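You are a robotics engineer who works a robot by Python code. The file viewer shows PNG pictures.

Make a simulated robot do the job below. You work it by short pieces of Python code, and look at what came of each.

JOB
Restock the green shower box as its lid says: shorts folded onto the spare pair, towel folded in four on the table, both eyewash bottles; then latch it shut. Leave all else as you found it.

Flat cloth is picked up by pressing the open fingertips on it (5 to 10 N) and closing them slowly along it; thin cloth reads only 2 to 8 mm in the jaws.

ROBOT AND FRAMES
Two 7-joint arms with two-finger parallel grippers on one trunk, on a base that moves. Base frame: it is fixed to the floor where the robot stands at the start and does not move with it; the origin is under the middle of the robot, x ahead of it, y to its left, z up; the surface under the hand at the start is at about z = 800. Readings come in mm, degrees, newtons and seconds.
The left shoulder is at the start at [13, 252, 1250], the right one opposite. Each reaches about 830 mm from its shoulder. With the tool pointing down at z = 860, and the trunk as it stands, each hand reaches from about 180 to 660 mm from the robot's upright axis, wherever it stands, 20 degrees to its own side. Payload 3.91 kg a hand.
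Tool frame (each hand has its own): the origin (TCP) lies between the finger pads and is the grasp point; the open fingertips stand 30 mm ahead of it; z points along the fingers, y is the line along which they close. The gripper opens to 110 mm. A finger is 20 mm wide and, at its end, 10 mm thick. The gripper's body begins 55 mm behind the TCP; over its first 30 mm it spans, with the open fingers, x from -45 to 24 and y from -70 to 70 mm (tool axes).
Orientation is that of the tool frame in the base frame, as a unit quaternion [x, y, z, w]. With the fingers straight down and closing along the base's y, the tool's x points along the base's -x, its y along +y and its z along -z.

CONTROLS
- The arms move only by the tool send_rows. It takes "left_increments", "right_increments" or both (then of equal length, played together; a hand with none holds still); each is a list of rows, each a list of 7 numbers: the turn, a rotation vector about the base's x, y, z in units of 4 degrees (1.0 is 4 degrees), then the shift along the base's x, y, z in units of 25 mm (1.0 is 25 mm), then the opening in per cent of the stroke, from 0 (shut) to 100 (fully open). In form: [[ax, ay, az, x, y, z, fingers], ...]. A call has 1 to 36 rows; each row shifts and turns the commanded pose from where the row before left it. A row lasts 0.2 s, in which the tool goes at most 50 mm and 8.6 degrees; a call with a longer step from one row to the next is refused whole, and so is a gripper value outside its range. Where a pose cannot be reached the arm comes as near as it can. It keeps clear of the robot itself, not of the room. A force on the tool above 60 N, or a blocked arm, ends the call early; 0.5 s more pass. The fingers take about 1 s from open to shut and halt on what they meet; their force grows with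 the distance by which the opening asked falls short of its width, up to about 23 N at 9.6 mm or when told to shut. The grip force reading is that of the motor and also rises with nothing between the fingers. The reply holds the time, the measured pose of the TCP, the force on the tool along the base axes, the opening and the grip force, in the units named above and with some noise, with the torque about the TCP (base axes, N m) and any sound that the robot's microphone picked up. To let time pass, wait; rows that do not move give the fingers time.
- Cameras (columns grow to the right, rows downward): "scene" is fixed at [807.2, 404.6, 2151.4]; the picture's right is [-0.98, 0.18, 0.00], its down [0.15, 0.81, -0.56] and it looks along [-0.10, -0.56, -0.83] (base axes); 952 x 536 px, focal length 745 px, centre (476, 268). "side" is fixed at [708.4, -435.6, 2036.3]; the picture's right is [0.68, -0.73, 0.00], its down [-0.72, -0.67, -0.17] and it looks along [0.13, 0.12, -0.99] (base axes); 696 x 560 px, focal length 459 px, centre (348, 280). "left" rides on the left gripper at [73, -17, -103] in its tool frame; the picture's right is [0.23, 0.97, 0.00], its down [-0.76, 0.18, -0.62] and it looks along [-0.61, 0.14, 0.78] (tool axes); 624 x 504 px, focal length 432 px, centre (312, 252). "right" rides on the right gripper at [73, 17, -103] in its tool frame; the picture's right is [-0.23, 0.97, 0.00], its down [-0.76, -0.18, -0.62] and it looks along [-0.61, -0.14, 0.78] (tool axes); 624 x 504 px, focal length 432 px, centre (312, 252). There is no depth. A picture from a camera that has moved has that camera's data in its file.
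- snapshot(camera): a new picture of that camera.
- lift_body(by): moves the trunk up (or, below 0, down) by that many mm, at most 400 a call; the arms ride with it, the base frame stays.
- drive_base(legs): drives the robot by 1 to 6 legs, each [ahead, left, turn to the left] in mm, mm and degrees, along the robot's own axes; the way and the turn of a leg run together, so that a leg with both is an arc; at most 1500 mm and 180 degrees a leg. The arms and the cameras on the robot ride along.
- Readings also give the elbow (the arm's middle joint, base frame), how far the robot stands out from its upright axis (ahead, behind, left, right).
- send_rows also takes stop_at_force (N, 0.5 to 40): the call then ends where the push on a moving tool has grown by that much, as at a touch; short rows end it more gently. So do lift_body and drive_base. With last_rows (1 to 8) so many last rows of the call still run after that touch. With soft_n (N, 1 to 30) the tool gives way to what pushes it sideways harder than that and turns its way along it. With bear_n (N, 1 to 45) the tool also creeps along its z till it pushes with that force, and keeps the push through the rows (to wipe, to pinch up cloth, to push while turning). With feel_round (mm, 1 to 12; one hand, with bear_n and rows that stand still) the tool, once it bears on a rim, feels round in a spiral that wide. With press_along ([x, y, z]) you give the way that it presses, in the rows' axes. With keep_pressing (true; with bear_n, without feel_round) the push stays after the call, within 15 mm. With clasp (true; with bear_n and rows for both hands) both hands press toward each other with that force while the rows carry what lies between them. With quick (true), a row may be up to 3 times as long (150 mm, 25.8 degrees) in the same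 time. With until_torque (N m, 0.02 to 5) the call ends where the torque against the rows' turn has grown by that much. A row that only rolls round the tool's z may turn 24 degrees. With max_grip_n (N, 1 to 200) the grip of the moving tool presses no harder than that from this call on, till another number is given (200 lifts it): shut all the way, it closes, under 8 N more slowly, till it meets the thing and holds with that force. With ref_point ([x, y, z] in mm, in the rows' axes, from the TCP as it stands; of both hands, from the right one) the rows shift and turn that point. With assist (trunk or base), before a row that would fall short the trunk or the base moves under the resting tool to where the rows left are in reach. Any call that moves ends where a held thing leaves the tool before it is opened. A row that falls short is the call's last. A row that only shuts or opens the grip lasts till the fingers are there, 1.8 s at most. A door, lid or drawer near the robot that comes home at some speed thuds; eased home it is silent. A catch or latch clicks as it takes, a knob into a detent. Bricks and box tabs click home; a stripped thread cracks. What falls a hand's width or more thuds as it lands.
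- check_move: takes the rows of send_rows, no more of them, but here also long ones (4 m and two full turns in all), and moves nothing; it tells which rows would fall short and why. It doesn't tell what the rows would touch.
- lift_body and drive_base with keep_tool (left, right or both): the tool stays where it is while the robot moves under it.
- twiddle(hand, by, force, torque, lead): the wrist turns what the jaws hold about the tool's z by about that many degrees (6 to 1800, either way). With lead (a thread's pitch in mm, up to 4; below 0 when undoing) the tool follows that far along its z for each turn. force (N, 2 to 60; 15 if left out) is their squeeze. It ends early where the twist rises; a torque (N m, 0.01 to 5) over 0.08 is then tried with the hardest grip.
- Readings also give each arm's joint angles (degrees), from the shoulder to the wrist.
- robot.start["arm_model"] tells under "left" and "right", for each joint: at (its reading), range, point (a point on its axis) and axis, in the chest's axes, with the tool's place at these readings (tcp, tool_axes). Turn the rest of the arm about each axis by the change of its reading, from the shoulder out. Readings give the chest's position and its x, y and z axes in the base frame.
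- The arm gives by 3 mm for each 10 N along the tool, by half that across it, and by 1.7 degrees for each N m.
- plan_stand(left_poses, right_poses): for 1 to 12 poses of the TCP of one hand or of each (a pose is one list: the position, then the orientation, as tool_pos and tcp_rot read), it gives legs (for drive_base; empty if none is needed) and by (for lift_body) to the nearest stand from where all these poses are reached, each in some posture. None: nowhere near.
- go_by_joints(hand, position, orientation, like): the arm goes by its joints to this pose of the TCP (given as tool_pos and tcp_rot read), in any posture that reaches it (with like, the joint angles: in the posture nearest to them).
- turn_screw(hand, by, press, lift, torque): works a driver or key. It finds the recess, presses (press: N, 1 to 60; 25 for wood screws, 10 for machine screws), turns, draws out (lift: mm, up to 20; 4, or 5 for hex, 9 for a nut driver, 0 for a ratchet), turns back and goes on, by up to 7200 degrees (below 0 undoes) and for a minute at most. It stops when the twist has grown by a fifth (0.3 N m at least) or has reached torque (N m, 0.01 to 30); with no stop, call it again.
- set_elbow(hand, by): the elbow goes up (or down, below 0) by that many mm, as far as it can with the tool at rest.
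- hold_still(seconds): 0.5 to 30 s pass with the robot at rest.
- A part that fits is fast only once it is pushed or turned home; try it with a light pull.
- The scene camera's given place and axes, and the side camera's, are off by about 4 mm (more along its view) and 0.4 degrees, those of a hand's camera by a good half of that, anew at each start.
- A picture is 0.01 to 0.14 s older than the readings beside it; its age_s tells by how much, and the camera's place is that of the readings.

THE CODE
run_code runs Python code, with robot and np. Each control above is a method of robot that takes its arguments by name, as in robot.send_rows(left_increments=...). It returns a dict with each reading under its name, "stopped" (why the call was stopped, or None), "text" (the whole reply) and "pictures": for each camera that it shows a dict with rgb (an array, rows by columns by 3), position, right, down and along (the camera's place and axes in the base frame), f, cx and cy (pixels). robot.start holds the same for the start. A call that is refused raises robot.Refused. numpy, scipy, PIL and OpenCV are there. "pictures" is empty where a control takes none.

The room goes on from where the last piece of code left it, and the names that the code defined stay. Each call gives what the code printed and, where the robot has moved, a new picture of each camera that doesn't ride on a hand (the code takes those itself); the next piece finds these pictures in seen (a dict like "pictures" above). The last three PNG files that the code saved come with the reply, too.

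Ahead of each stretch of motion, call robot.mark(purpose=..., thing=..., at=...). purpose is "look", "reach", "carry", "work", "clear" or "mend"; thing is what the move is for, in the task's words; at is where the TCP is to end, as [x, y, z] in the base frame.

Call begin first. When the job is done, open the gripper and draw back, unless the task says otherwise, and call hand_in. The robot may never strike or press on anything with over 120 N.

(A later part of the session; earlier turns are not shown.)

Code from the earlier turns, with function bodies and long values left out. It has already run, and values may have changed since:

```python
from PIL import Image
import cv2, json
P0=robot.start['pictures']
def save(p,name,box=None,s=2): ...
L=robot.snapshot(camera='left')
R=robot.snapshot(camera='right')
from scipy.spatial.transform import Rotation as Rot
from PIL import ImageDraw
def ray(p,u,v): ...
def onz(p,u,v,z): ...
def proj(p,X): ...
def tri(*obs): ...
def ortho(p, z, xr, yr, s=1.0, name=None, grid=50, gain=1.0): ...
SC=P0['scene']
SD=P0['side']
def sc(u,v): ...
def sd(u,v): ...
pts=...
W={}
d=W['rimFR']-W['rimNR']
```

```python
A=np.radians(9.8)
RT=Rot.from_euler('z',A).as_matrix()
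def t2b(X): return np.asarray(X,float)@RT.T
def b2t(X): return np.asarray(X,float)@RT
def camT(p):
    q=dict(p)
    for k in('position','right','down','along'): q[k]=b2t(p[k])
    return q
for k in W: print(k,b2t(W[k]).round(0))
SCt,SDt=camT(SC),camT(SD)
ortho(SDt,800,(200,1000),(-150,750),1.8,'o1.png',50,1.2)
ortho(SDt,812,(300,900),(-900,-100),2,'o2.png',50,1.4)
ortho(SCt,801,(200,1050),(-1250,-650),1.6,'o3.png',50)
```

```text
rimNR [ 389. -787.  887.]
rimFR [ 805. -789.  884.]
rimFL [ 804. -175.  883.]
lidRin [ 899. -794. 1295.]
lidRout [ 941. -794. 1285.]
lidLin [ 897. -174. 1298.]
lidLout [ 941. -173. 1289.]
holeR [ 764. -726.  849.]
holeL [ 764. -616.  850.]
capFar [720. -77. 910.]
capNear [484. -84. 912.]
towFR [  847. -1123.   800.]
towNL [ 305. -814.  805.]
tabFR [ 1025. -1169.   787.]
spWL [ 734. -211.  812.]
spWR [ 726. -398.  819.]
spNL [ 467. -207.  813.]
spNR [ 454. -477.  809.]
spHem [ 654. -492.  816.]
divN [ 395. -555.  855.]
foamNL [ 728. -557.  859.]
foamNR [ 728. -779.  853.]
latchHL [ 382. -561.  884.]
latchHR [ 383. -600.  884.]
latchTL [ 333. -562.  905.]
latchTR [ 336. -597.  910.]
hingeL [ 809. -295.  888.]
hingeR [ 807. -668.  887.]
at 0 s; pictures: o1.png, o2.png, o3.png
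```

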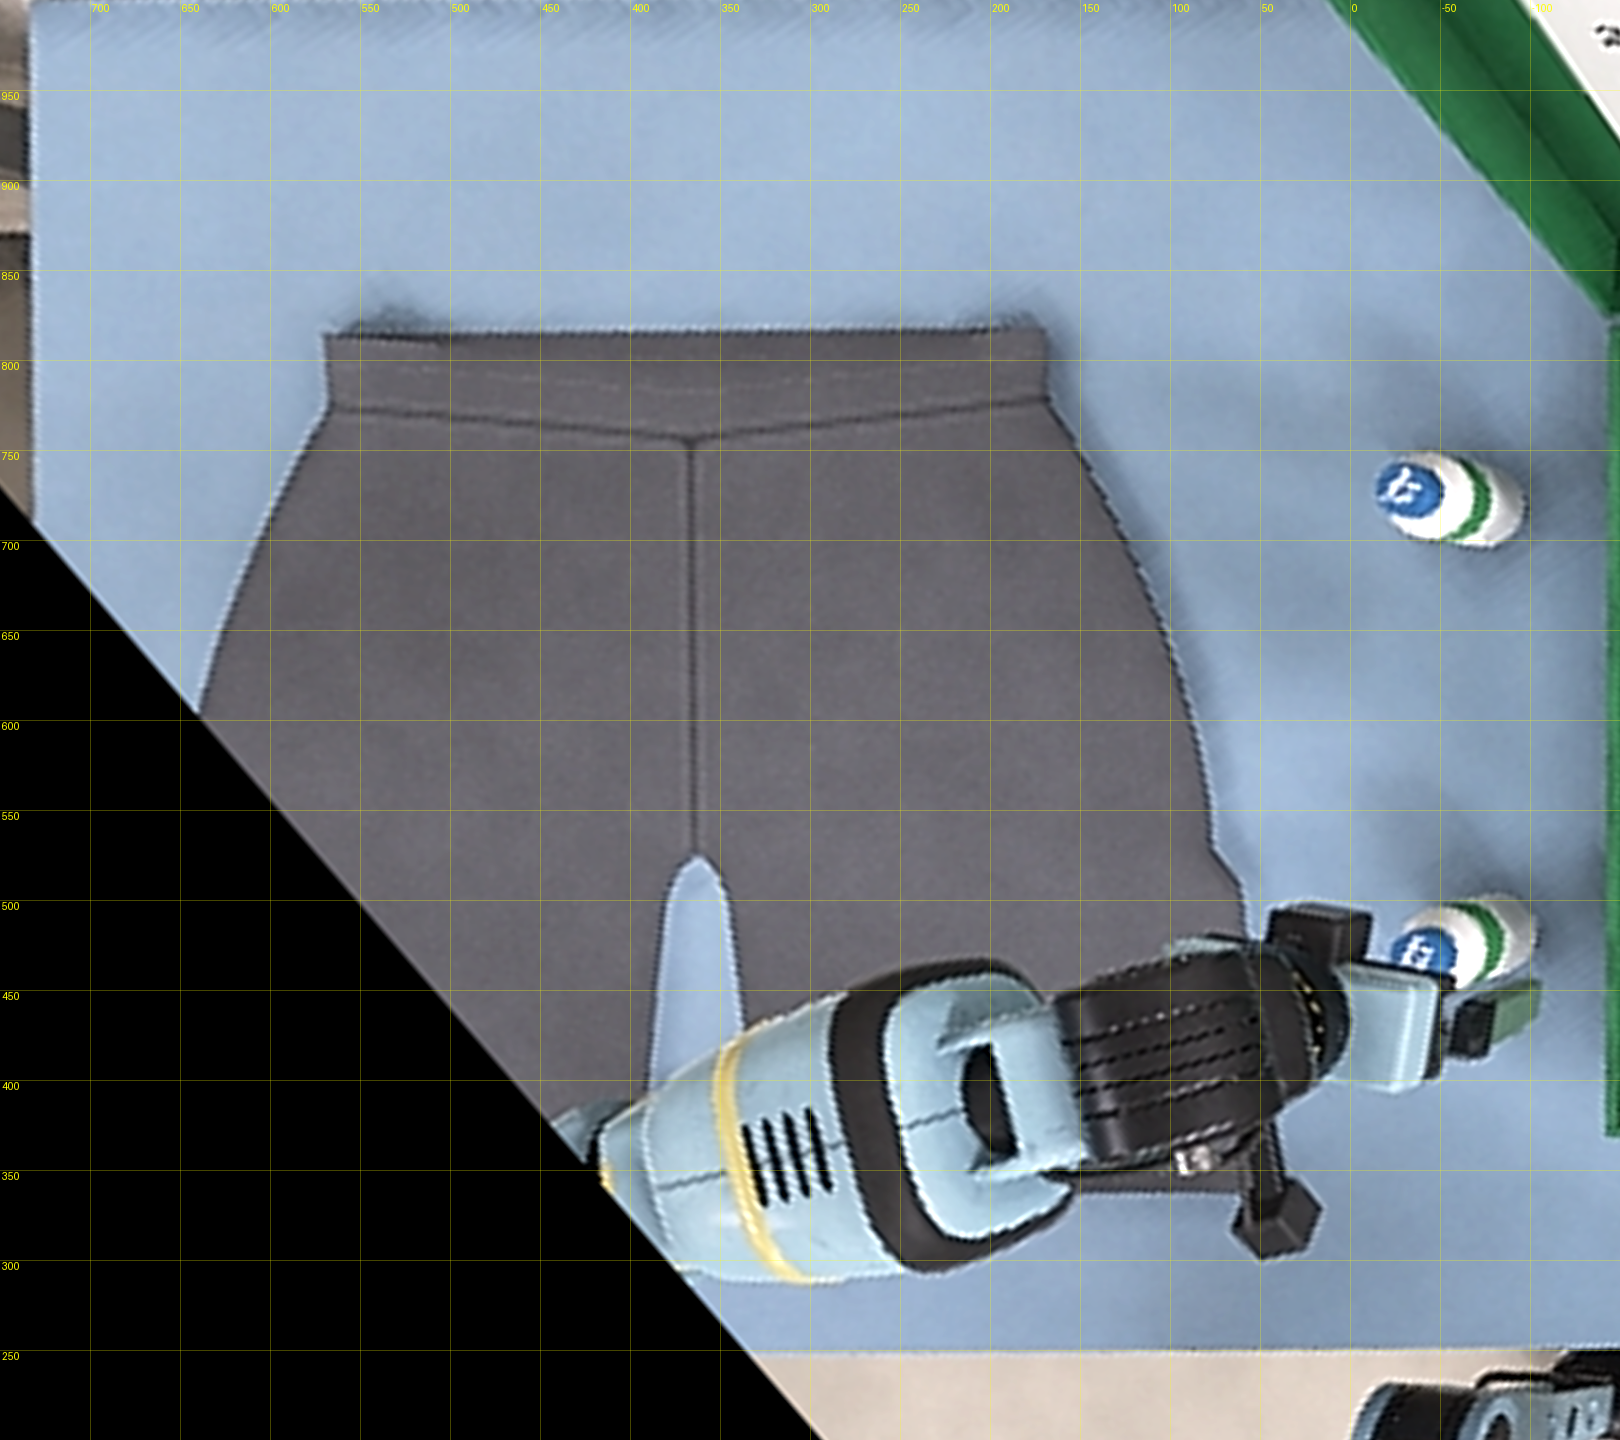

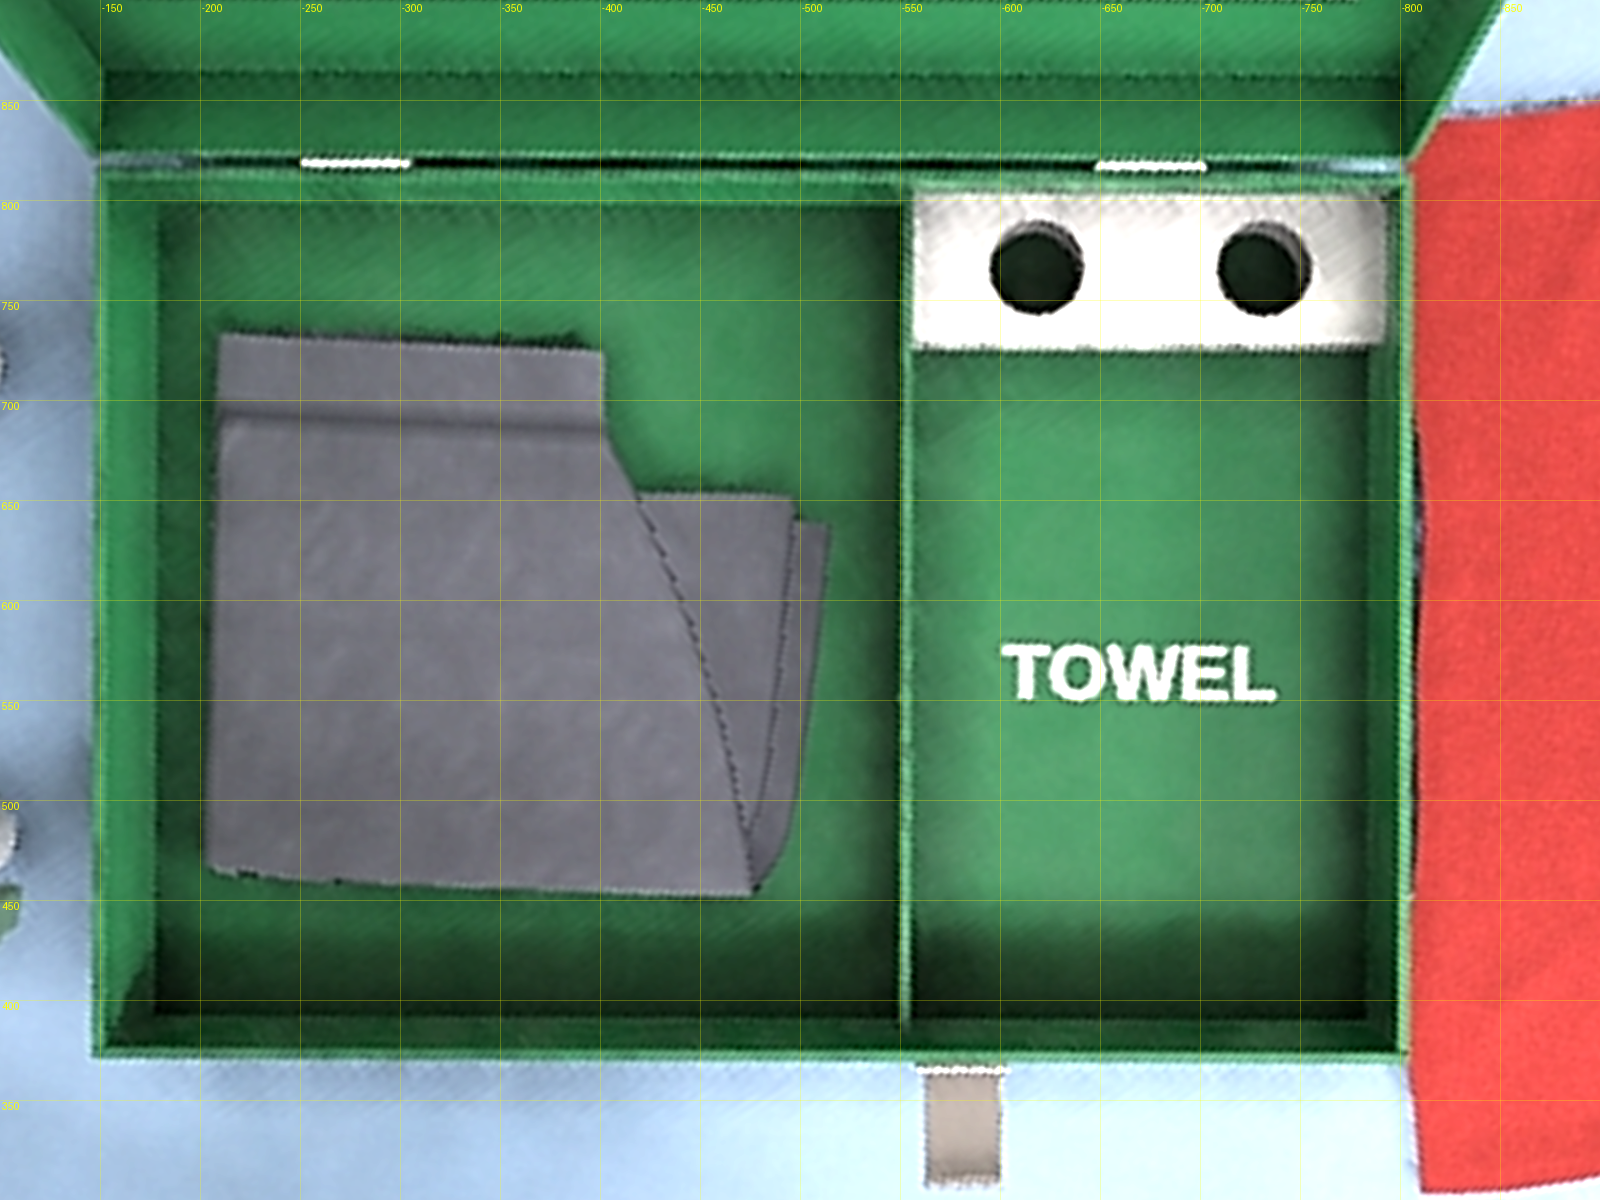

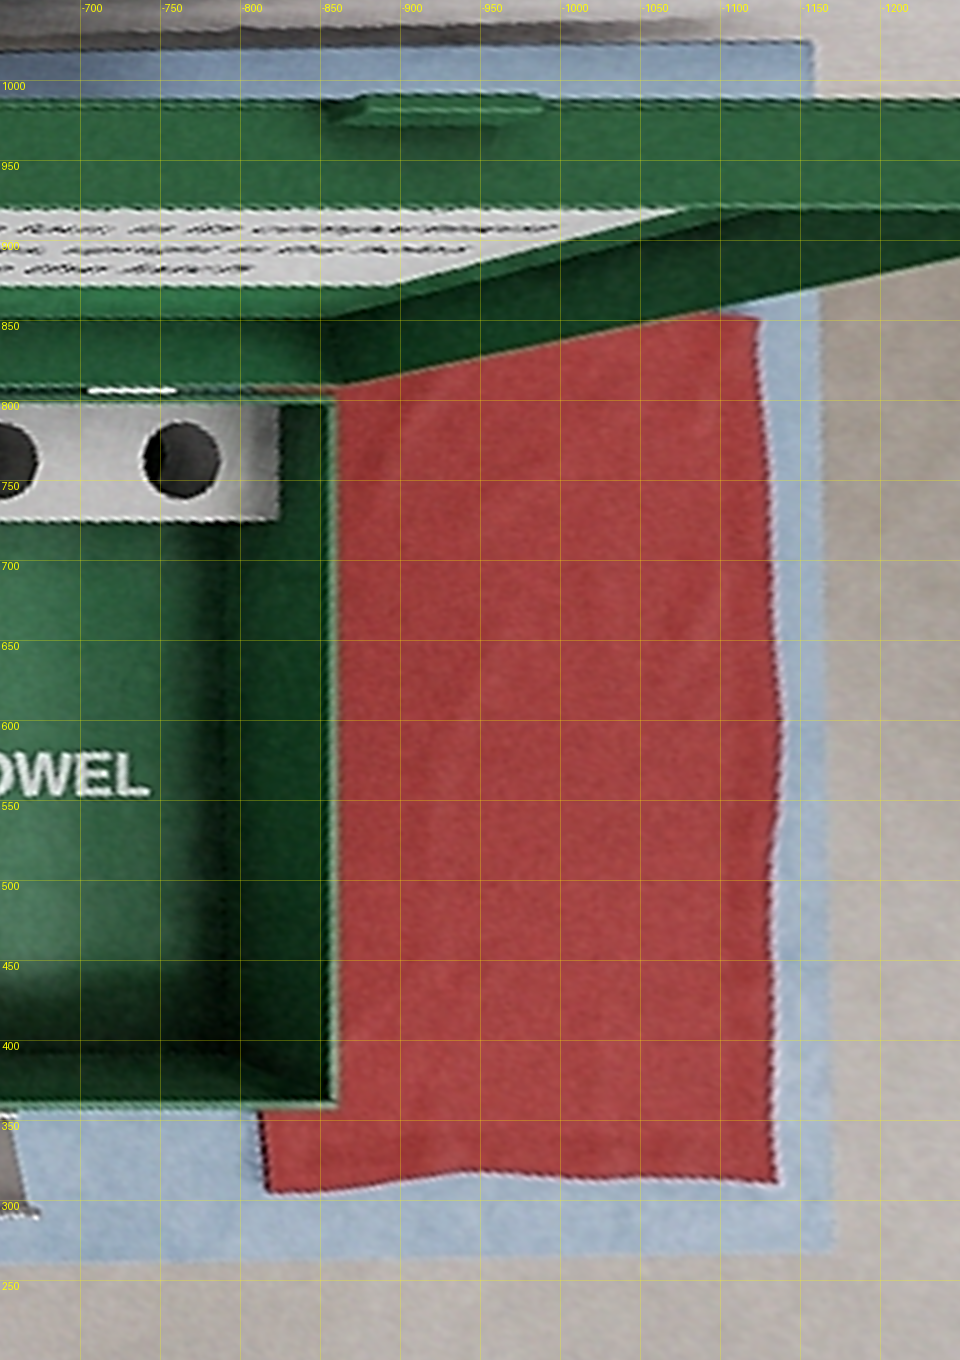

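```python
def Rtool(yaw=0,tilt=(0,0,0)):
    # table frame: fingers down, closing along Y at yaw 0, camera toward the robot; tilt = rotvec (deg) in table axes applied afterwards
    R0=Rot.from_quat([0,1,0,0])
    return Rot.from_rotvec(np.radians(tilt))*Rot.from_euler('z',yaw,degrees=True)*R0
RTr=Rot.from_matrix(RT)
def pose(p,R): return [float(x) for x in list(t2b(p))+list((RTr*R).as_quat())]
def ps(l=None,r=None):
    kw={}
    if l: kw['left_poses']=[pose(*a) for a in l]
    if r: kw['right_poses']=[pose(*a) for a in r]
    o=robot.plan_stand(**kw); return o
for X in (600,650,700,750,800,850):
    o=ps(l=[((X,250,830),Rtool())]); print(X,{k:v for k,v in o.items() if k not in('pictures',)})
print('feet',[b2t(onz(SD,u,v,30)).round() for u,v in((148,400),(128,414),(190,428),(168,452))])
```

```text
600 {'stopped': None, 'text': 'legs: []\nby: -100.0', 'legs': [], 'by': -100.0}
650 {'stopped': None, 'text': 'legs: [[75.0, 0.0, 0.0]]\nby: -100.0', 'legs': [[75.0, 0.0, 0.0]], 'by': -100.0}
700 {'stopped': None, 'text': 'legs: [[75.0, 0.0, 0.0]]\nby: -200.0', 'legs': [[75.0, 0.0, 0.0]], 'by': -200.0}
750 {'stopped': None, 'text': 'legs: [[150.0, 0.0, 0.0]]\nby: -100.0', 'legs': [[150.0, 0.0, 0.0]], 'by': -100.0}
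800 {'stopped': None, 'text': 'legs: [[150.0, 0.0, 0.0], [0.0, 0.0, -15.0]]\nby: -100.0', 'legs': [[150.0, 0.0, 0.0], [0.0, 0.0, -15.0]], 'by': -100.0}
850 {'stopped': None, 'text': 'legs: [[150.0, 75.0, 0.0], [0.0, 0.0, -15.0]]\nby: -100.0', 'legs': [[150.0, 75.0, 0.0], [0.0, 0.0, -15.0]], 'by': -100.0}
feet [array([18., 67., 30.]), array([-74., 103.,  30.]), array([  24., -150.,   30.]), array([-103., -131.,   30.])]
at 0 s; pictures: scene, side
```

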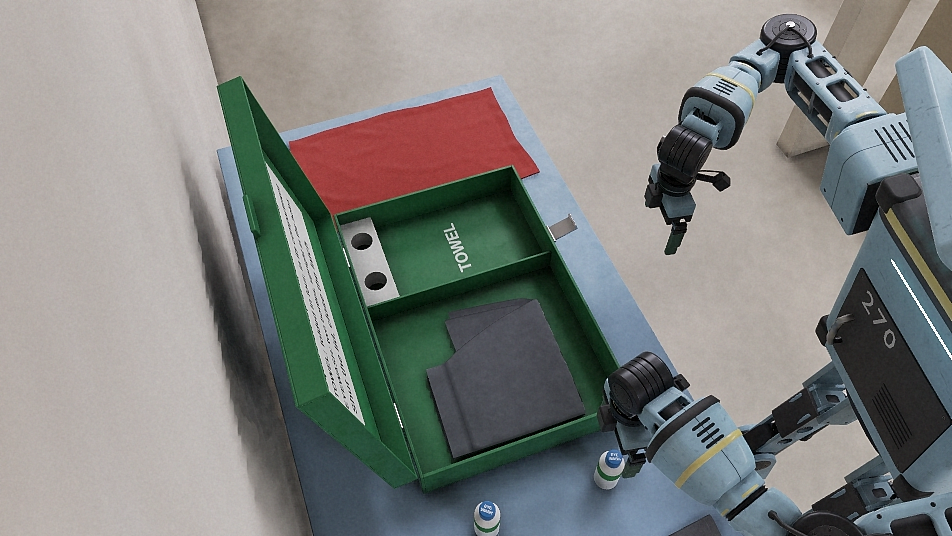

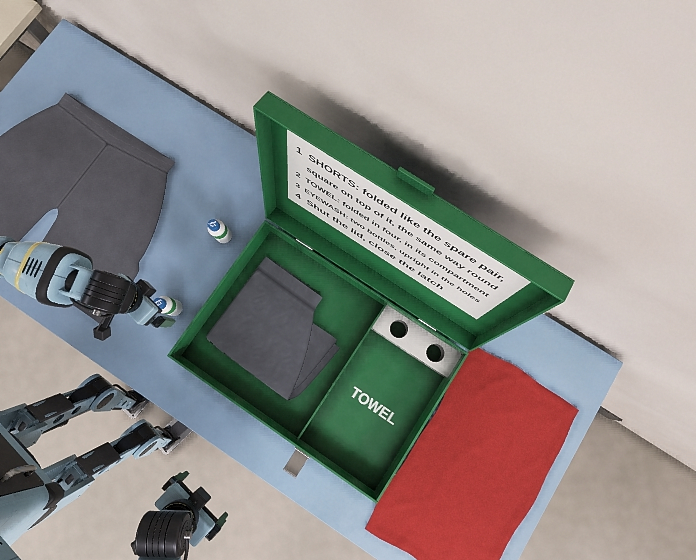

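```python
save(SC,'a.png',(720,130,952,536),3.2);save(SD,'b.png',(0,360,240,560),5);save(SD,'c.png',(0,0,160,160),5)
```

```text
at 0 s; pictures: a.png, b.png, c.png
```

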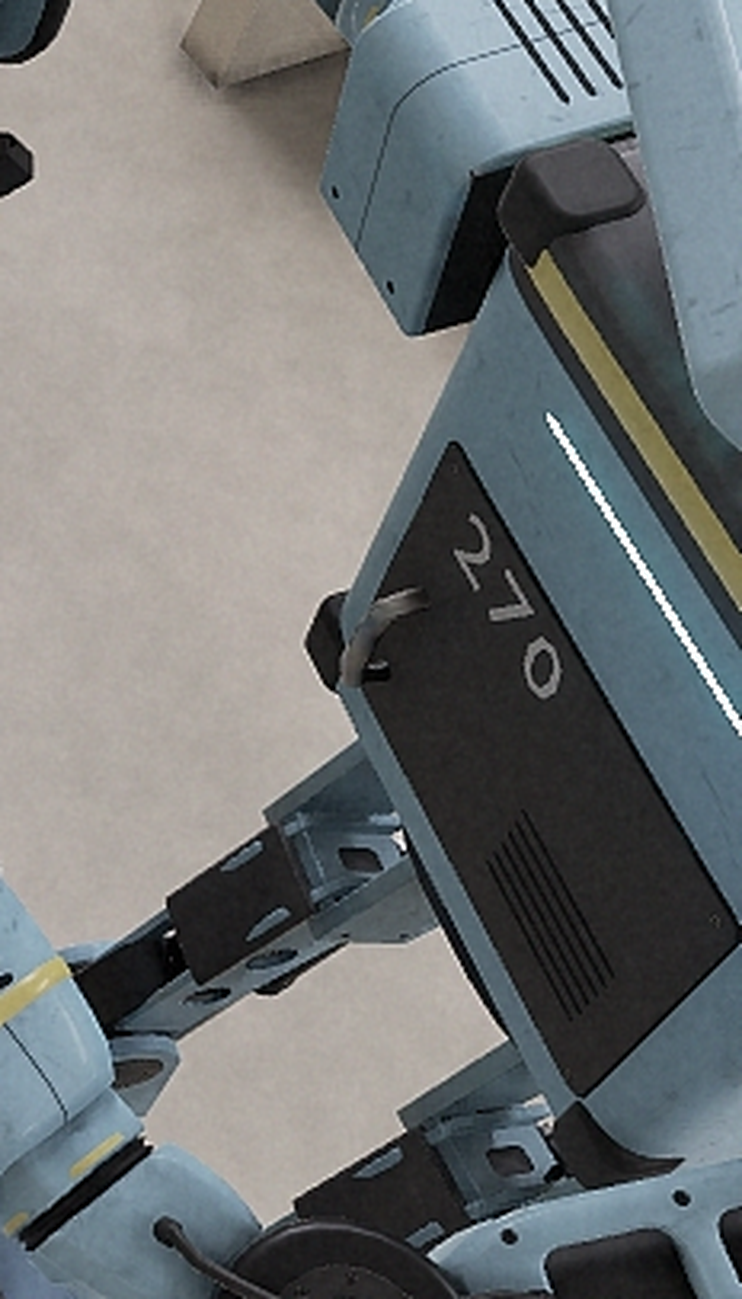

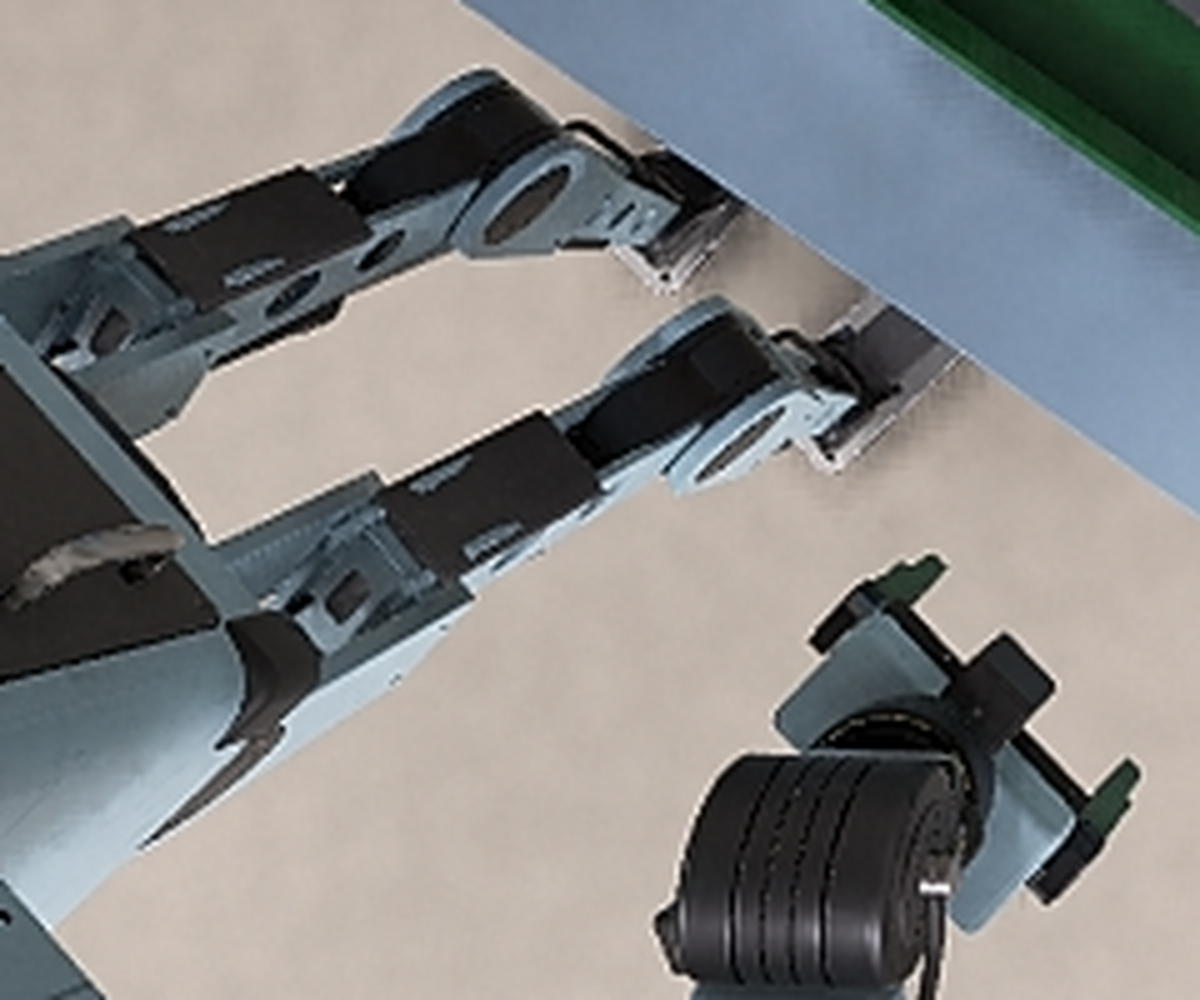

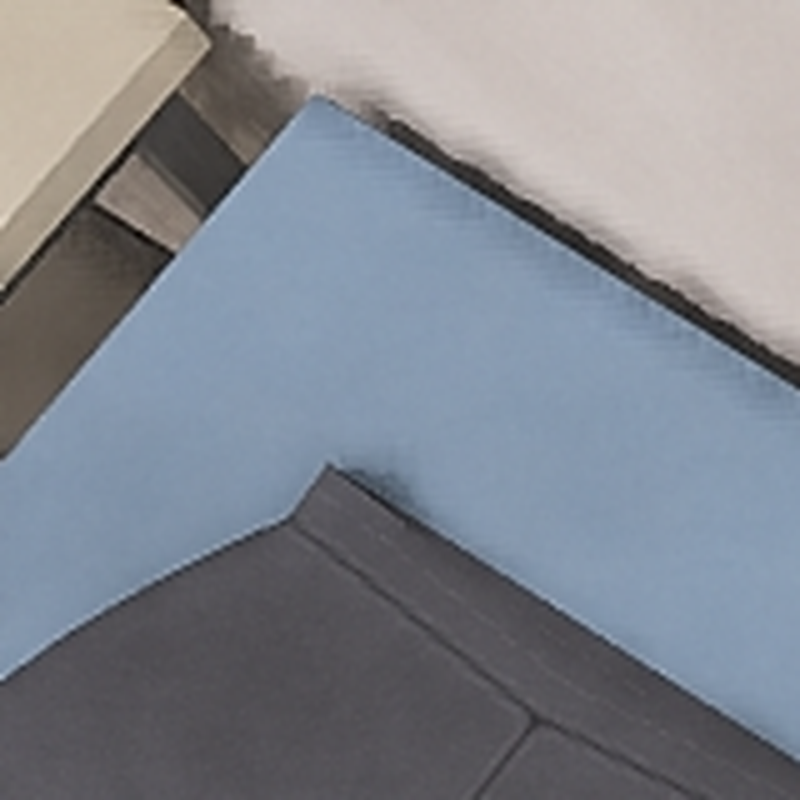

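```python
def a_(u,v): return (SC,720+u/3.2,130+v/3.2)
def b_(u,v): return (SD,u/5,360+v/5)
print('torso bottom R',tri(a_(358,685),b_(222,622)))
print('handle',tri(a_(347,675),b_(172,535)))
print('thigh plate R low',tri(a_(168,900),b_(600,485)),'top',tri(a_(272,827),b_(440,580)))
AM=robot.start['arm_model']
def fk(side,q):
    m=AM[side];R=np.eye(3);t=np.zeros(3);pts=[]
    for i in range(7):
        p=np.array(m['point'][i]);ax=np.array(m['axis'][i]);ax=ax/np.linalg.norm(ax)
        pts.append(R@p+t)
        Ri=Rot.from_rotvec(ax*np.radians(q[i]-m['at'][i])).as_matrix()
        t=R@(p-Ri@p)+t;R=R@Ri
    return R@np.array(m['tcp'])+t,R@np.array(m['tool_axes']).T,np.array(pts)
st=robot.start
Cp=np.array(st['chest position']);Ca=np.array(st['chest axes']).T
for s in('left','right'):
    p,R,pts_=fk(s,st[s+'_joint angles']);print(Ca@p+Cp,(Ca@R).round(2),(pts_@Ca.T+Cp).round())
# reach envelope by check_move
def rows_to(p0,R0,p1,R1,g,n=1):
    dp=t2b(np.array(p1)-np.array(p0))/n/25; dr=np.degrees(((RTr*R1)*(RTr*R0).inv()).as_rotvec())/n/4
    return [list(map(float,dr))+list(map(float,dp))+[float(g)] for _ in range(n)]
pl=b2t(st['left_tool_pos']);Rl=RTr.inv()*Rot.from_quat(st['left_tcp_rot'])
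for X in (600,650,700,750,800):
    o=robot.check_move(left_increments=rows_to(pl,Rl,(X,130,830),Rtool(),100));print(X,o['text'])
```

```text
torso bottom R (array([  42.8, -126.4,  941. ]), [1.5, 1.5])
handle (array([  90.5, -103.2, 1008.8]), [0.0, 0.0])
thigh plate R low (array([  41.2, -137. ,  610. ]), [0.6, 0.6]) top (array([   5.4, -134.3,  721.8]), [2.9, 2.9])
[490.67207751 -11.05875117 985.03668373] [[-1.   -0.    0.01]
 [-0.    1.   -0.  ]
 [-0.01 -0.   -1.  ]] [[  13.  182. 1250.]
 [  13.  252. 1250.]
 [ 109.  263. 1227.]
 [ 338.  259. 1174.]
 [ 405.  180. 1169.]
 [ 489.  -10. 1175.]
 [ 490.  -11. 1120.]]
[ 291.41075816 -406.45586719 1014.66362849] [[-1.   -0.    0.01]
 [-0.    1.   -0.  ]
 [-0.01 -0.   -1.  ]] [[  13. -182. 1250.]
 [  13. -252. 1250.]
 [  13. -352. 1249.]
 [  41. -585. 1240.]
 [ 134. -543. 1226.]
 [ 290. -406. 1205.]
 [ 291. -406. 1150.]]
600 every row is in reach
650 left hand would fall short: row 1 (row 1: the arm is stretched; short by 9.0 mm and 0.0 degrees; the last pose is in reach with the trunk moved by -100.0 mm; with assist the robot looks for a place from which the rows are in reach)
700 left hand would fall short: row 1 (row 1: the arm is stretched; short by 88.0 mm and 2.0 degrees; the last pose is in reach with the trunk moved by -200.0 mm; with assist the robot looks for a place from which the rows are in reach)
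750 left hand would fall short: row 1 (row 1: the arm is stretched; short by 154.0 mm and 4.0 degrees; the last pose is in reach with the trunk moved by -200.0 mm; with assist the robot looks for a place from which the rows are in reach)
800 left hand would fall short: row 1 (row 1: the arm is stretched; short by 214.0 mm and 5.0 degrees; no clear posture reaches the last pose from here; it does with the base 100.0 mm ahead and 0.0 to the left and the trunk moved by -300.0; with assist the robot looks for a place from which the rows are in reach)
at 0 s; pictures: scene, side
```

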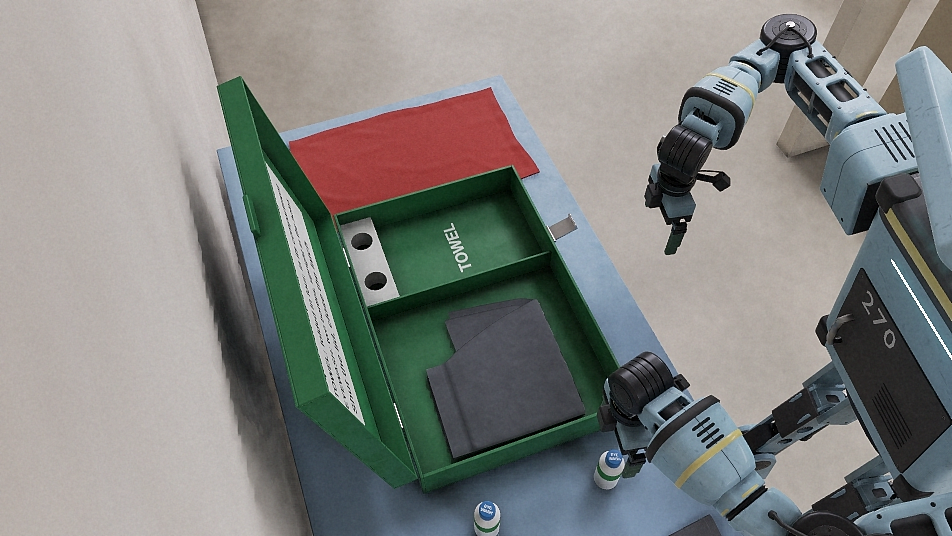

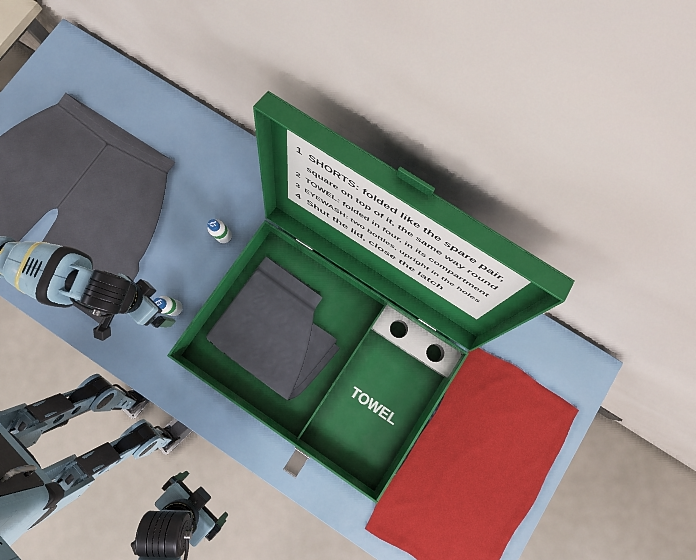

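```python
import re,time
def need(xb,z):
    p=b2t((xb,252,z))
    t=robot.check_move(left_increments=rows_to(pl,Rl,p,Rtool(-9.8),100))['text']
    if t.startswith('every'): return 0
    m=re.search(r'in reach with the trunk moved by (-?[\d.]+)',t)
    return float(m.group(1)) if m else None
t0=time.time()
for z in (830,):
    print(z,[(x,need(x,z)) for x in range(600,790,10)])
for z in (700,):
    print(z,[(x,need(x,z)) for x in range(520,810,15)])
print(time.time()-t0)
```

```text
830 [(600, 0), (610, 0), (620, -100.0), (630, -100.0), (640, -100.0), (650, -150.0), (660, -150.0), (670, -200.0), (680, -100.0), (690, -100.0), (700, -150.0), (710, -150.0), (720, -200.0), (730, -250.0), (740, -300.0), (750, None), (760, None), (770, None), (780, None)]
700 [(520, 0), (535, 0), (550, -50.0), (565, -100.0), (580, -100.0), (595, -100.0), (610, -150.0), (625, -150.0), (640, -200.0), (655, -200.0), (670, -250.0), (685, -150.0), (700, -200.0), (715, -250.0), (730, -300.0), (745, -350.0), (760, -400.0), (775, -450.0), (790, None), (805, None)]
5.1583497524261475
at 0 s; pictures: scene, side
```

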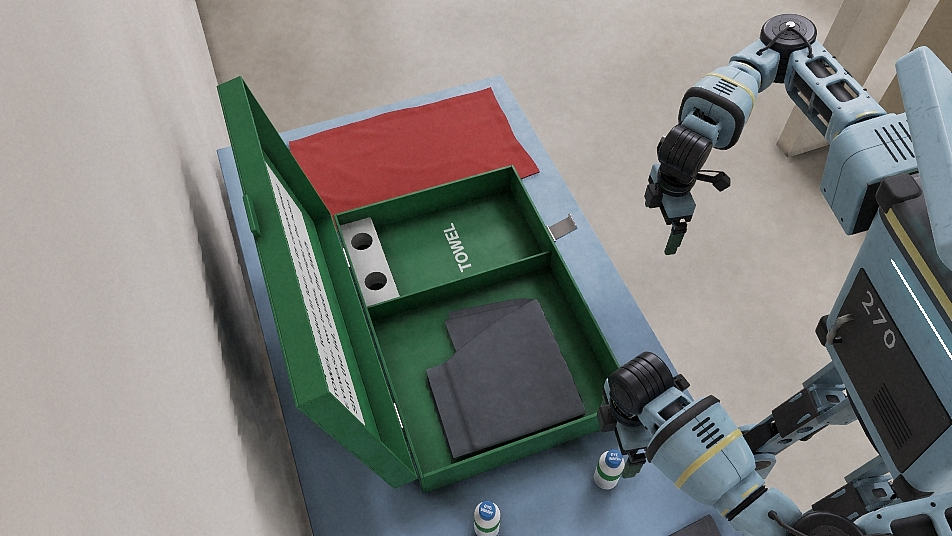

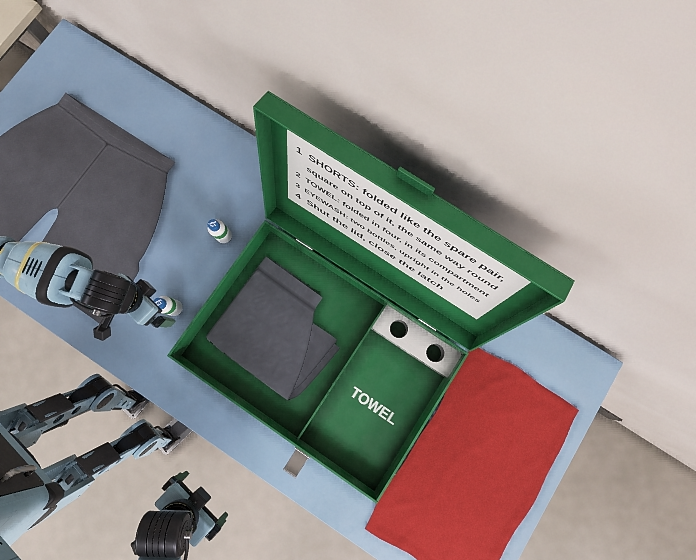

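```python
Rc=camT(R['pictures']['right']) if isinstance(R,dict) else camT(P0['right'])
print([onz(Rc,u/1.5,v/1.5,0).round() for u,v in((141,161),(157,178))])
print('table edge',[onz(Rc,u/1.5,v/1.5,800).round() for u,v in((100,330),(450,183),(800,22))],[onz(Rc,u/1.5,v/1.5,770).round() for u,v in((100,316),(450,165),(790,5))])
from scipy.optimize import least_squares
def chest_model(by):
    # guess from the reach probes
    xs=np.interp(-by,[0,100,150,200,300],[13,60,73,83,105]);pit=np.interp(-by,[0,100,200,300],[9.9,21,28,34])
    Rr=Rot.from_euler('y',pit,degrees=True).as_matrix()
    return np.array([xs,0,1250+by])-Rr@np.array([20,0,0]),Rr
def chest_at(X0,Y0,hd,by):
    c,Rr=chest_model(by);Rz=Rot.from_euler('z',hd,degrees=True).as_matrix()
    return Rz@c+np.array([X0,Y0,0]),Rz@Rr
_ax={s:np.array([np.array(a)/np.linalg.norm(a) for a in AM[s]['axis']]) for s in AM}
_pt={s:np.array(AM[s]['point']) for s in AM}
def rod(a,t):
    K=np.array([[0,-a[2],a[1]],[a[2],0,-a[0]],[-a[1],a[0],0]]);return np.eye(3)+np.sin(t)*K+(1-np.cos(t))*K@K
def fk(side,q):
    m=AM[side];R=np.eye(3);t=np.zeros(3);pts=[];axs=[]
    for i in range(7):
        p=_pt[side][i];pts.append(R@p+t);axs.append(R@_ax[side][i])
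        Ri=rod(_ax[side][i],np.radians(q[i]-m['at'][i]));t=R@(p-Ri@p)+t;R=R@Ri
    return R@np.array(m['tcp'])+t,R@np.array(m['tool_axes']).T,np.array(pts),np.array(axs)
def ik(side,p,Rt,ch,q0,it=60):
    c,Rch=ch;pc=Rch.T@(np.array(p,float)-c);Rc_=Rch.T@Rt.as_matrix();q=np.array(q0,float)
    rg=np.array(AM[side]['range'])
    for k in range(it):
        x,Rm,P,Ax=fk(side,q)
        e=np.r_[pc-x,200*Rot.from_matrix(Rc_@Rm.T).as_rotvec()]
        if np.linalg.norm(e)<0.3: break
        J=np.r_[np.cross(Ax,x-P).T,200*Ax.T]
        w=np.ones(7);mar=np.minimum(q-rg[:,0],rg[:,1]-q);w=np.clip(mar/15,0.05,1)
        dq=w*(J.T@np.linalg.solve((J*w)@J.T+100*np.eye(6),e))
        dq=np.degrees(dq);dq*=min(1,12/np.abs(dq).max());q=np.clip(q+dq,rg[:,0]+1,rg[:,1]-1)
    x,Rm,P,Ax=fk(side,q)
    return q,np.linalg.norm(pc-x),np.degrees(np.linalg.norm(Rot.from_matrix(Rc_@Rm.T).as_rotvec())),np.r_[P,[x]]@Rch.T+c
def segd(A_,B_):
    def samp(P): 
        idx=[1,3,5,7];return np.concatenate([np.linspace(P[a],P[b],12) for a,b in zip(idx[:-1],idx[1:])])
    a,b=samp(A_),samp(B_);return np.linalg.norm(a[:,None]-b[None],axis=-1).min()
qL0=np.array(st['left_joint angles']);qR0=np.array(st['right_joint angles'])
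def show(stand,lp,lR,rp,rR,ql=qL0,qr=qR0,pr=True):
    ch=chest_at(*stand);a=ik('left',lp,lR,ch,ql);b=ik('right',rp,rR,ch,qr)
    if pr: print(stand,'L',a[0].round(),round(a[1]),round(a[2]),'el',a[3][3].round(),'| R',b[0].round(),round(b[1]),round(b[2]),'el',b[3][3].round(),'gap',round(segd(a[3],b[3])))
    return a[0],b[0]
S1=(135,370,25,-130);S2=(135,130,33,-130)
ql,qr=show(S1,(400,600,950),Rtool(40),(700,450,950),Rtool(-20))
ql,qr=show(S1,(385,655,830),Rtool(90,(-25,0,0)),(775,550,830),Rtool(-90,(-25,0,0)),ql,qr)
ql,qr=show(S1,(385,500,1060),Rtool(90),(775,450,980),Rtool(-90),ql,qr)
ql,qr=show(S2,(385,250,1060),Rtool(90),(775,290,980),Rtool(-90),ql,qr)
ql,qr=show(S2,(385,60,835),Rtool(90,(40,0,0)),(775,165,835),Rtool(-90,(40,0,0)),ql,qr)
```

```text
[array([  308., -1110.,     0.]), array([  343., -1105.,     0.])]
table edge [array([ 266., -708.,  800.]), array([ 264., -480.,  800.]), array([ 257., -310.,  800.])] [array([ 268., -728.,  770.]), array([ 266., -481.,  770.]), array([ 258., -303.,  770.])]
(135, 370, 25, -130) L [ 96.  29. -70. 133. -93. 109. -64.] 0 0 el [ 300.  875. 1043.] | R [-61. 146.  85.  93.  95. -88. 103.] 2 0 el [ 635.  147. 1148.] gap 337
(135, 370, 25, -130) L [ 66.  51. -60. 128. -98.  83. -48.] 0 0 el [139. 918. 964.] | R [-65. 146.  75.  56.  90. -97. 166.] 287 30 el [ 636.  147. 1122.] gap 504
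(135, 370, 25, -130) L [111.   7. -62. 126. -75. 114.   6.] 0 0 el [ 387.  780. 1119.] | R [-62. 146.  90.  74.  94. -94. 159.] 41 4 el [ 635.  147. 1147.] gap 335
(135, 130, 33, -130) L [111.  -2. -64. 119. -79. 114.  -1.] 0 0 el [ 353.  529. 1122.] | R [-62. 146.  90.  70.  93. -94. 164.] 39 4 el [ 661.  -21. 1146.] gap 290
(135, 130, 33, -130) L [  92.  -22. -111.   80. -100.  114.    9.] 188 24 el [ 366.  401. 1002.] | R [-65. 116.  63.  95. 120. -32. 132.] 0 0 el [ 628. -194. 1112.] gap 297
at 0 s; pictures: none, as the robot has not moved
```

```python
qLn=np.array([80,30,-70,90,-100,85,-60.]);qLf=np.array([80,30,-70,90,80,-85,0.]);qRn=np.array([80,30,-75,80,90,-85,60.])
for tl in (0,1):
  S1=(135,370,22,-120);S2=(135,90,25,-120)
  ql,qr=show(S1,(385,655,830),Rtool(90,(-25*tl,0,0)),(775,550,830),Rtool(-90,(-25*tl,0,0)),qLn,qRn)
  ql,qr=show(S1,(385,520,1020),Rtool(90),(775,450,960),Rtool(-90),ql,qr)
  ql,qr=show(S2,(385,240,1020),Rtool(90),(775,250,960),Rtool(-90),ql,qr)
  ql,qr=show(S2,(385,60,835),Rtool(90,(40*tl,0,0)),(775,165,835),Rtool(-90,(40*tl,0,0)),ql,qr)
print('left far')
for tl in (0,1):
  S1=(135,620,-22,-120);S2=(135,330,-22,-120)
  ql,qr=show(S1,(775,550,830),Rtool(90,(-25*tl,0,0)),(385,655,830),Rtool(-90,(-25*tl,0,0)),qLn,qRn)
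  ql,qr=show(S1,(775,450,960),Rtool(90),(385,520,1020),Rtool(-90),ql,qr)
  ql,qr=show(S2,(775,250,960),Rtool(90),(385,240,1020),Rtool(-90),ql,qr)
  ql,qr=show(S2,(775,165,835),Rtool(90,(40*tl,0,0)),(385,60,835),Rtool(-90,(40*tl,0,0)),ql,qr)
```

```text
(135, 370, 22, -120) L [  78.   46.  -77.  134. -115.   97.  -28.] 0 0 el [215. 912. 995.] | R [ 98.  -1. -77.  32.  71. -85. 145.] 0 0 el [ 576.  317. 1056.] gap 365
(135, 370, 22, -120) L [102.  14. -65. 132. -82. 114.   6.] 0 0 el [ 383.  801. 1083.] | R [ 105.   22.  -72.   68.   78. -101.  155.] 0 0 el [ 621.  188. 1097.] gap 350
(135, 90, 25, -120) L [102.  12. -65. 130. -83. 114.   3.] 0 0 el [ 368.  521. 1084.] | R [ 107.   13.  -73.   55.   76. -100.  155.] 0 0 el [ 619.  -13. 1106.] gap 311
(135, 90, 25, -120) L [  78.  -14.  -91.  108. -120.  107.    2.] 0 0 el [370. 359. 952.] | R [ 93.  28. -75.  70.  72. -89. 155.] 0 0 el [ 621. -103. 1037.] gap 185
(135, 370, 22, -120) L [ 68.  57. -65. 129. -98.  76. -47.] 0 0 el [146. 931. 996.] | R [101. -18. -86.   7.  64. -94. 138.] 29 5 el [ 518.  397. 1071.] gap 337
(135, 370, 22, -120) L [104.  15. -66. 132. -81. 112.   5.] 0 0 el [ 382.  805. 1092.] | R [ 117.  -22.  -78.    3.   77. -100.  107.] 156 30 el [ 507.  412. 1162.] gap 163
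(135, 90, 25, -120) L [104.  12. -67. 130. -82. 112.   2.] 0 0 el [ 367.  525. 1092.] | R [116. -21. -78.   3.  77. -97. 119.] 110 20 el [ 511.  148. 1156.] gap 156
(135, 90, 25, -120) L [  95.  -22. -110.   85.  -96.  114.   11.] 102 14 el [ 407.  328. 1033.] | R [ 115.  -22.  -62.    3.  102. -103.   54.] 349 87 el [ 508.  150. 1156.] gap 178
left far
(135, 620, -22, -120) L [  91.   22.  -71.   66. -112.   91.  -28.] 0 0 el [ 606.  809. 1025.] | R [  64.  -13.  -83.  109.   46. -114.  171.] 13 5 el [338. 377. 895.] gap 183
(135, 620, -22, -120) L [ 107.    4.  -69.   44. -109.  100.  -30.] 0 0 el [ 596.  698. 1107.] | R [ 158.    7. -108.  128.  124.  -57.  171.] 0 0 el [ 319.  259. 1362.] gap 247
(135, 330, -22, -120) L [ 102.   21.  -67.   68. -107.  104.  -26.] 0 0 el [ 619.  509. 1085.] | R [ 159.    5. -108.  127.  126.  -56.  171.] 0 0 el [ 320.  -18. 1366.] gap 289
(135, 330, -22, -120) L [  96.    3.  -71.   40. -114.   89.  -33.] 0 0 el [ 585.  407. 1045.] | R [ 137.   26. -140.  135.   79.  -48.  171.] 0 0 el [ 321. -156. 1237.] gap 372
(135, 620, -22, -120) L [  82.   33.  -61.   77. -104.   73.  -33.] 0 0 el [590. 878. 992.] | R [  80.  -22.  -97.   93.   63. -114.  171.] 23 15 el [390. 409. 969.] gap 157
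(135, 620, -22, -120) L [ 107.    4.  -70.   44. -108.   99.  -30.] 0 0 el [ 597.  699. 1109.] | R [ 158.    7. -108.  128.  124.  -57.  171.] 0 0 el [ 319.  259. 1362.] gap 247
(135, 330, -22, -120) L [ 103.   22.  -68.   68. -106.  103.  -25.] 0 0 el [ 620.  510. 1087.] | R [ 159.    5. -108.  127.  126.  -56.  171.] 0 0 el [ 320.  -18. 1366.] gap 290
(135, 330, -22, -120) L [ 100.  -14.  -89.   20. -123.  105.  -37.] 44 8 el [ 535.  323. 1061.] | R [ 120.   56. -129.  125.  117.  -36.  110.] 0 0 el [ 196. -248. 1138.] gap 342
at 0 s; pictures: none, as the robot has not moved
```

```python
S={'last':st}
def upd(o):
    if 'left_tool_pos' in o: S['last']=o
    return o
def cur(side):
    o=S['last'];return b2t(o[side+'_tool_pos']),RTr.inv()*Rot.from_quat(o[side+'_tcp_rot'])
def chest():
    o=S['last'];return b2t(o['chest position']),RT.T@np.array(o['chest axes']).T
def base():
    x,y,h=S['last']['robot x, y, heading'];p=b2t((x,y,0));return p[0],p[1],h-9.8
def rep(o=None):
    o=upd(o) if o else S['last']
    print('t',o['clock'],'stopped:',o['stopped'],'base',np.round(base(),1),'trunk',o['trunk travel left (down, up)'])
    for s in('left','right'):
        p,R_=cur(s);m=R_.as_matrix()
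        print(' ',s,p.round(1),'z',m[:,2].round(2),'y',m[:,1].round(2),'F',b2t(o[s+'_wrist_force']).round(1),'w',o[s+'_grip_width'],'gf',o[s+'_grip_force'],'q',np.round(o[s+'_joint angles']),'el',b2t(o[s+'_elbow']).round())
    known=('clock','left_','right_','trunk travel','robot x','stands out','chest ')
    ex=[l for l in o['text'].split('\n') if not l.startswith(known)]
    if ex: print('  >>',ex)
    return o
def mark(purpose,thing,at): robot.mark(purpose=purpose,thing=thing,at=[float(x) for x in t2b(at)])
def snap(c): return camT(robot.snapshot(camera=c)['pictures'][c])
mark('reach','shorts',(775,550,830))
o=rep(robot.lift_body(by=-120,keep_tool='both'))
print(o['chest position'],o['chest axes'],o['stands out'])
```

```text
t 2.4 stopped: None base [ -0.8   3.4 -10.2] trunk [-383.0, 131.0]
  left [481.2 -94.  985.6] z [ 0.01 -0.   -1.  ] y [ 0.17  0.99 -0.  ] F [ 0.1  0.2 -0.2] w 109.9 gf 0.0 q [ 110.    8.  -70.   89.  -99.  108. -102.] el [ 439.  198. 1084.]
  right [ 216.9 -450.2 1015.5] z [ 0.01 -0.01 -1.  ] y [ 0.17  0.99 -0.  ] F [0. 0. 0.] w 109.9 gf 0.1 q [   8.   79.   46.  139.  102. -114.   45.] el [ -28. -587. 1075.]
[49.5, 0.0, 1130.3] [[0.8817, 0.0, -0.4718], [0.0, 1.0, 0.0], [0.4718, 0.0, 0.8817]] [540.0, 300.0, 340.0, 660.0]
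at 2 s; pictures: scene, side
```

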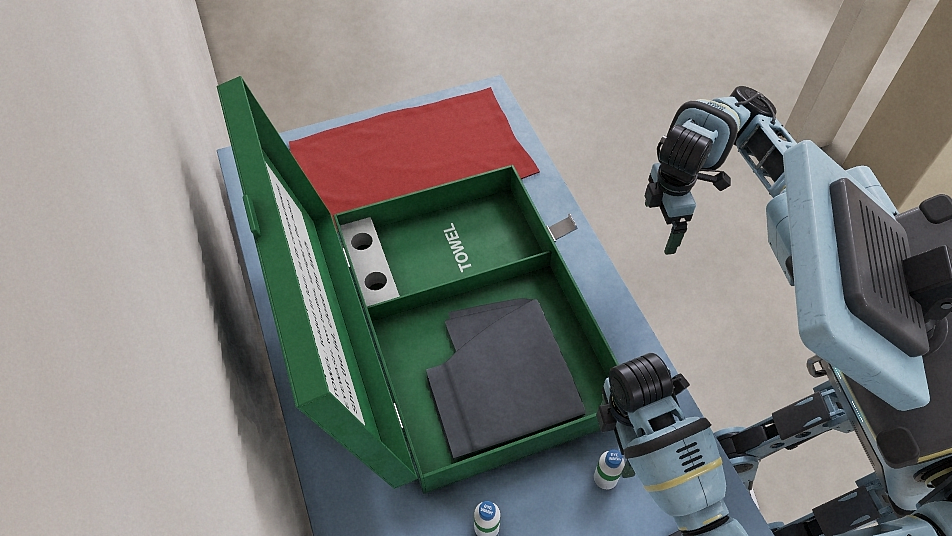

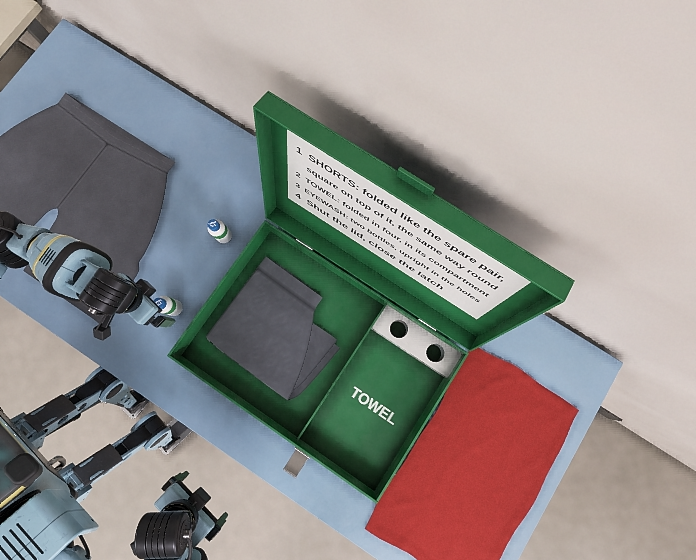

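```python
sd2,sc2=seen['side'],seen['scene']
print('knees',[onz(sd2,u,v,450).round() for u,v in((108,370),(152,413),(163,423))])
print('head',[onz(sc2,u,v,1400).round() for u,v in((787,148),(800,335),(905,410))])
def chest_model(by):
    xs=np.interp(-by,[0,120,200,300],[-6.7,49.5,65,88]);pit=np.interp(-by,[0,120,200,300],[9.9,28.2,35,42])
    return np.array([xs,0,1252+by]),Rot.from_euler('y',pit,degrees=True).as_matrix()
S1=(135,360,22,-120);S2=(135,85,25,-120)
qLn=np.array([100,30,-70,90,-100,85,-60.]);qRn=np.array([100,30,-75,80,90,-85,0.])
ql,qr=show(S1,(382,662,830),Rtool(88),(775,562,830),Rtool(77),qLn,qRn)
ql,qr=show(S1,(382,530,1010),Rtool(90),(775,470,950),Rtool(85),ql,qr)
ql,qr=show(S2,(382,240,1010),Rtool(90),(775,250,950),Rtool(90),ql,qr)
for tl in (0,15,30):
    ql,qr=show(S2,(382,70-tl/2,835),Rtool(92,(tl,0,0)),(775,170-tl/2,835),Rtool(103,(tl,0,0)),ql,qr)
S2=(135,20,18,-120)
for tl in (0,15,30,45):
    ql,qr=show(S2,(382,70-tl/2,835),Rtool(92,(tl,0,0)),(775,170-tl/2,835),Rtool(103,(tl,0,0)),ql,qr)
```

```text
knees [array([128., 135., 450.]), array([134., -77., 450.]), array([ 137., -128.,  450.])]
head [array([ 259., -221., 1400.]), array([ 365.,   58., 1400.]), array([ 292.,  165., 1400.])]
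(135, 360, 22, -120) L [  89.   50.  -81.  135. -112.   94.  -31.] 0 0 el [ 207.  916. 1013.] | R [108. -10. -83.  16.  79. -82. -28.] 0 0 el [ 552.  353. 1067.] gap 344
(135, 360, 22, -120) L [110.  20. -66. 135. -80. 110.   3.] 0 0 el [ 369.  818. 1090.] | R [115.  18. -80.  62.  83. -96. -19.] 0 0 el [ 621.  204. 1110.] gap 360
(135, 85, 25, -120) L [111.  14. -68. 131. -82. 110.   2.] 0 0 el [ 365.  529. 1092.] | R [116.  13. -81.  54.  83. -96. -24.] 0 0 el [ 622.  -17. 1113.] gap 316
(135, 85, 25, -120) L [  93.  -12.  -94.  111. -113.  100.    9.] 0 0 el [392. 376. 985.] | R [105.  27. -84.  69.  79. -86. -36.] 0 0 el [ 629. -101. 1054.] gap 198
(135, 85, 25, -120) L [  95.  -22.  -98.  101. -108.  110.   11.] 0 0 el [ 401.  321. 1003.] | R [100.  36. -78.  78.  82. -74. -38.] 0 0 el [ 623. -155. 1039.] gap 161
(135, 85, 25, -120) L [  99.  -22. -104.   91. -101.  114.   13.] 66 9 el [ 406.  322. 1018.] | R [ 93.  43. -72.  83.  87. -62. -44.] 0 0 el [ 609. -200. 1020.] gap 195
(135, 20, 18, -120) L [  90.    5.  -90.  125. -115.  103.   11.] 0 0 el [402. 372. 966.] | R [107.  -1. -85.  36.  79. -84. -48.] 0 0 el [ 576.  -63. 1062.] gap 210
(135, 20, 18, -120) L [  93.   -5.  -94.  117. -110.  114.   16.] 0 0 el [422. 317. 981.] | R [103.  12. -80.  54.  82. -74. -45.] 0 0 el [ 595. -136. 1042.] gap 200
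(135, 20, 18, -120) L [ 103.  -16. -104.  107.  -98.  114.   20.] 0 0 el [ 442.  261. 1033.] | R [ 97.  20. -74.  64.  85. -64. -48.] 0 0 el [ 593. -189. 1016.] gap 176
(135, 20, 18, -120) L [ 109.  -22. -112.   96.  -87.  114.   21.] 27 5 el [ 446.  228. 1064.] | R [ 90.  26. -67.  69.  92. -54. -57.] 0 0 el [ 580. -226.  985.] gap 176
at 2 s; pictures: none, as the robot has not moved
```

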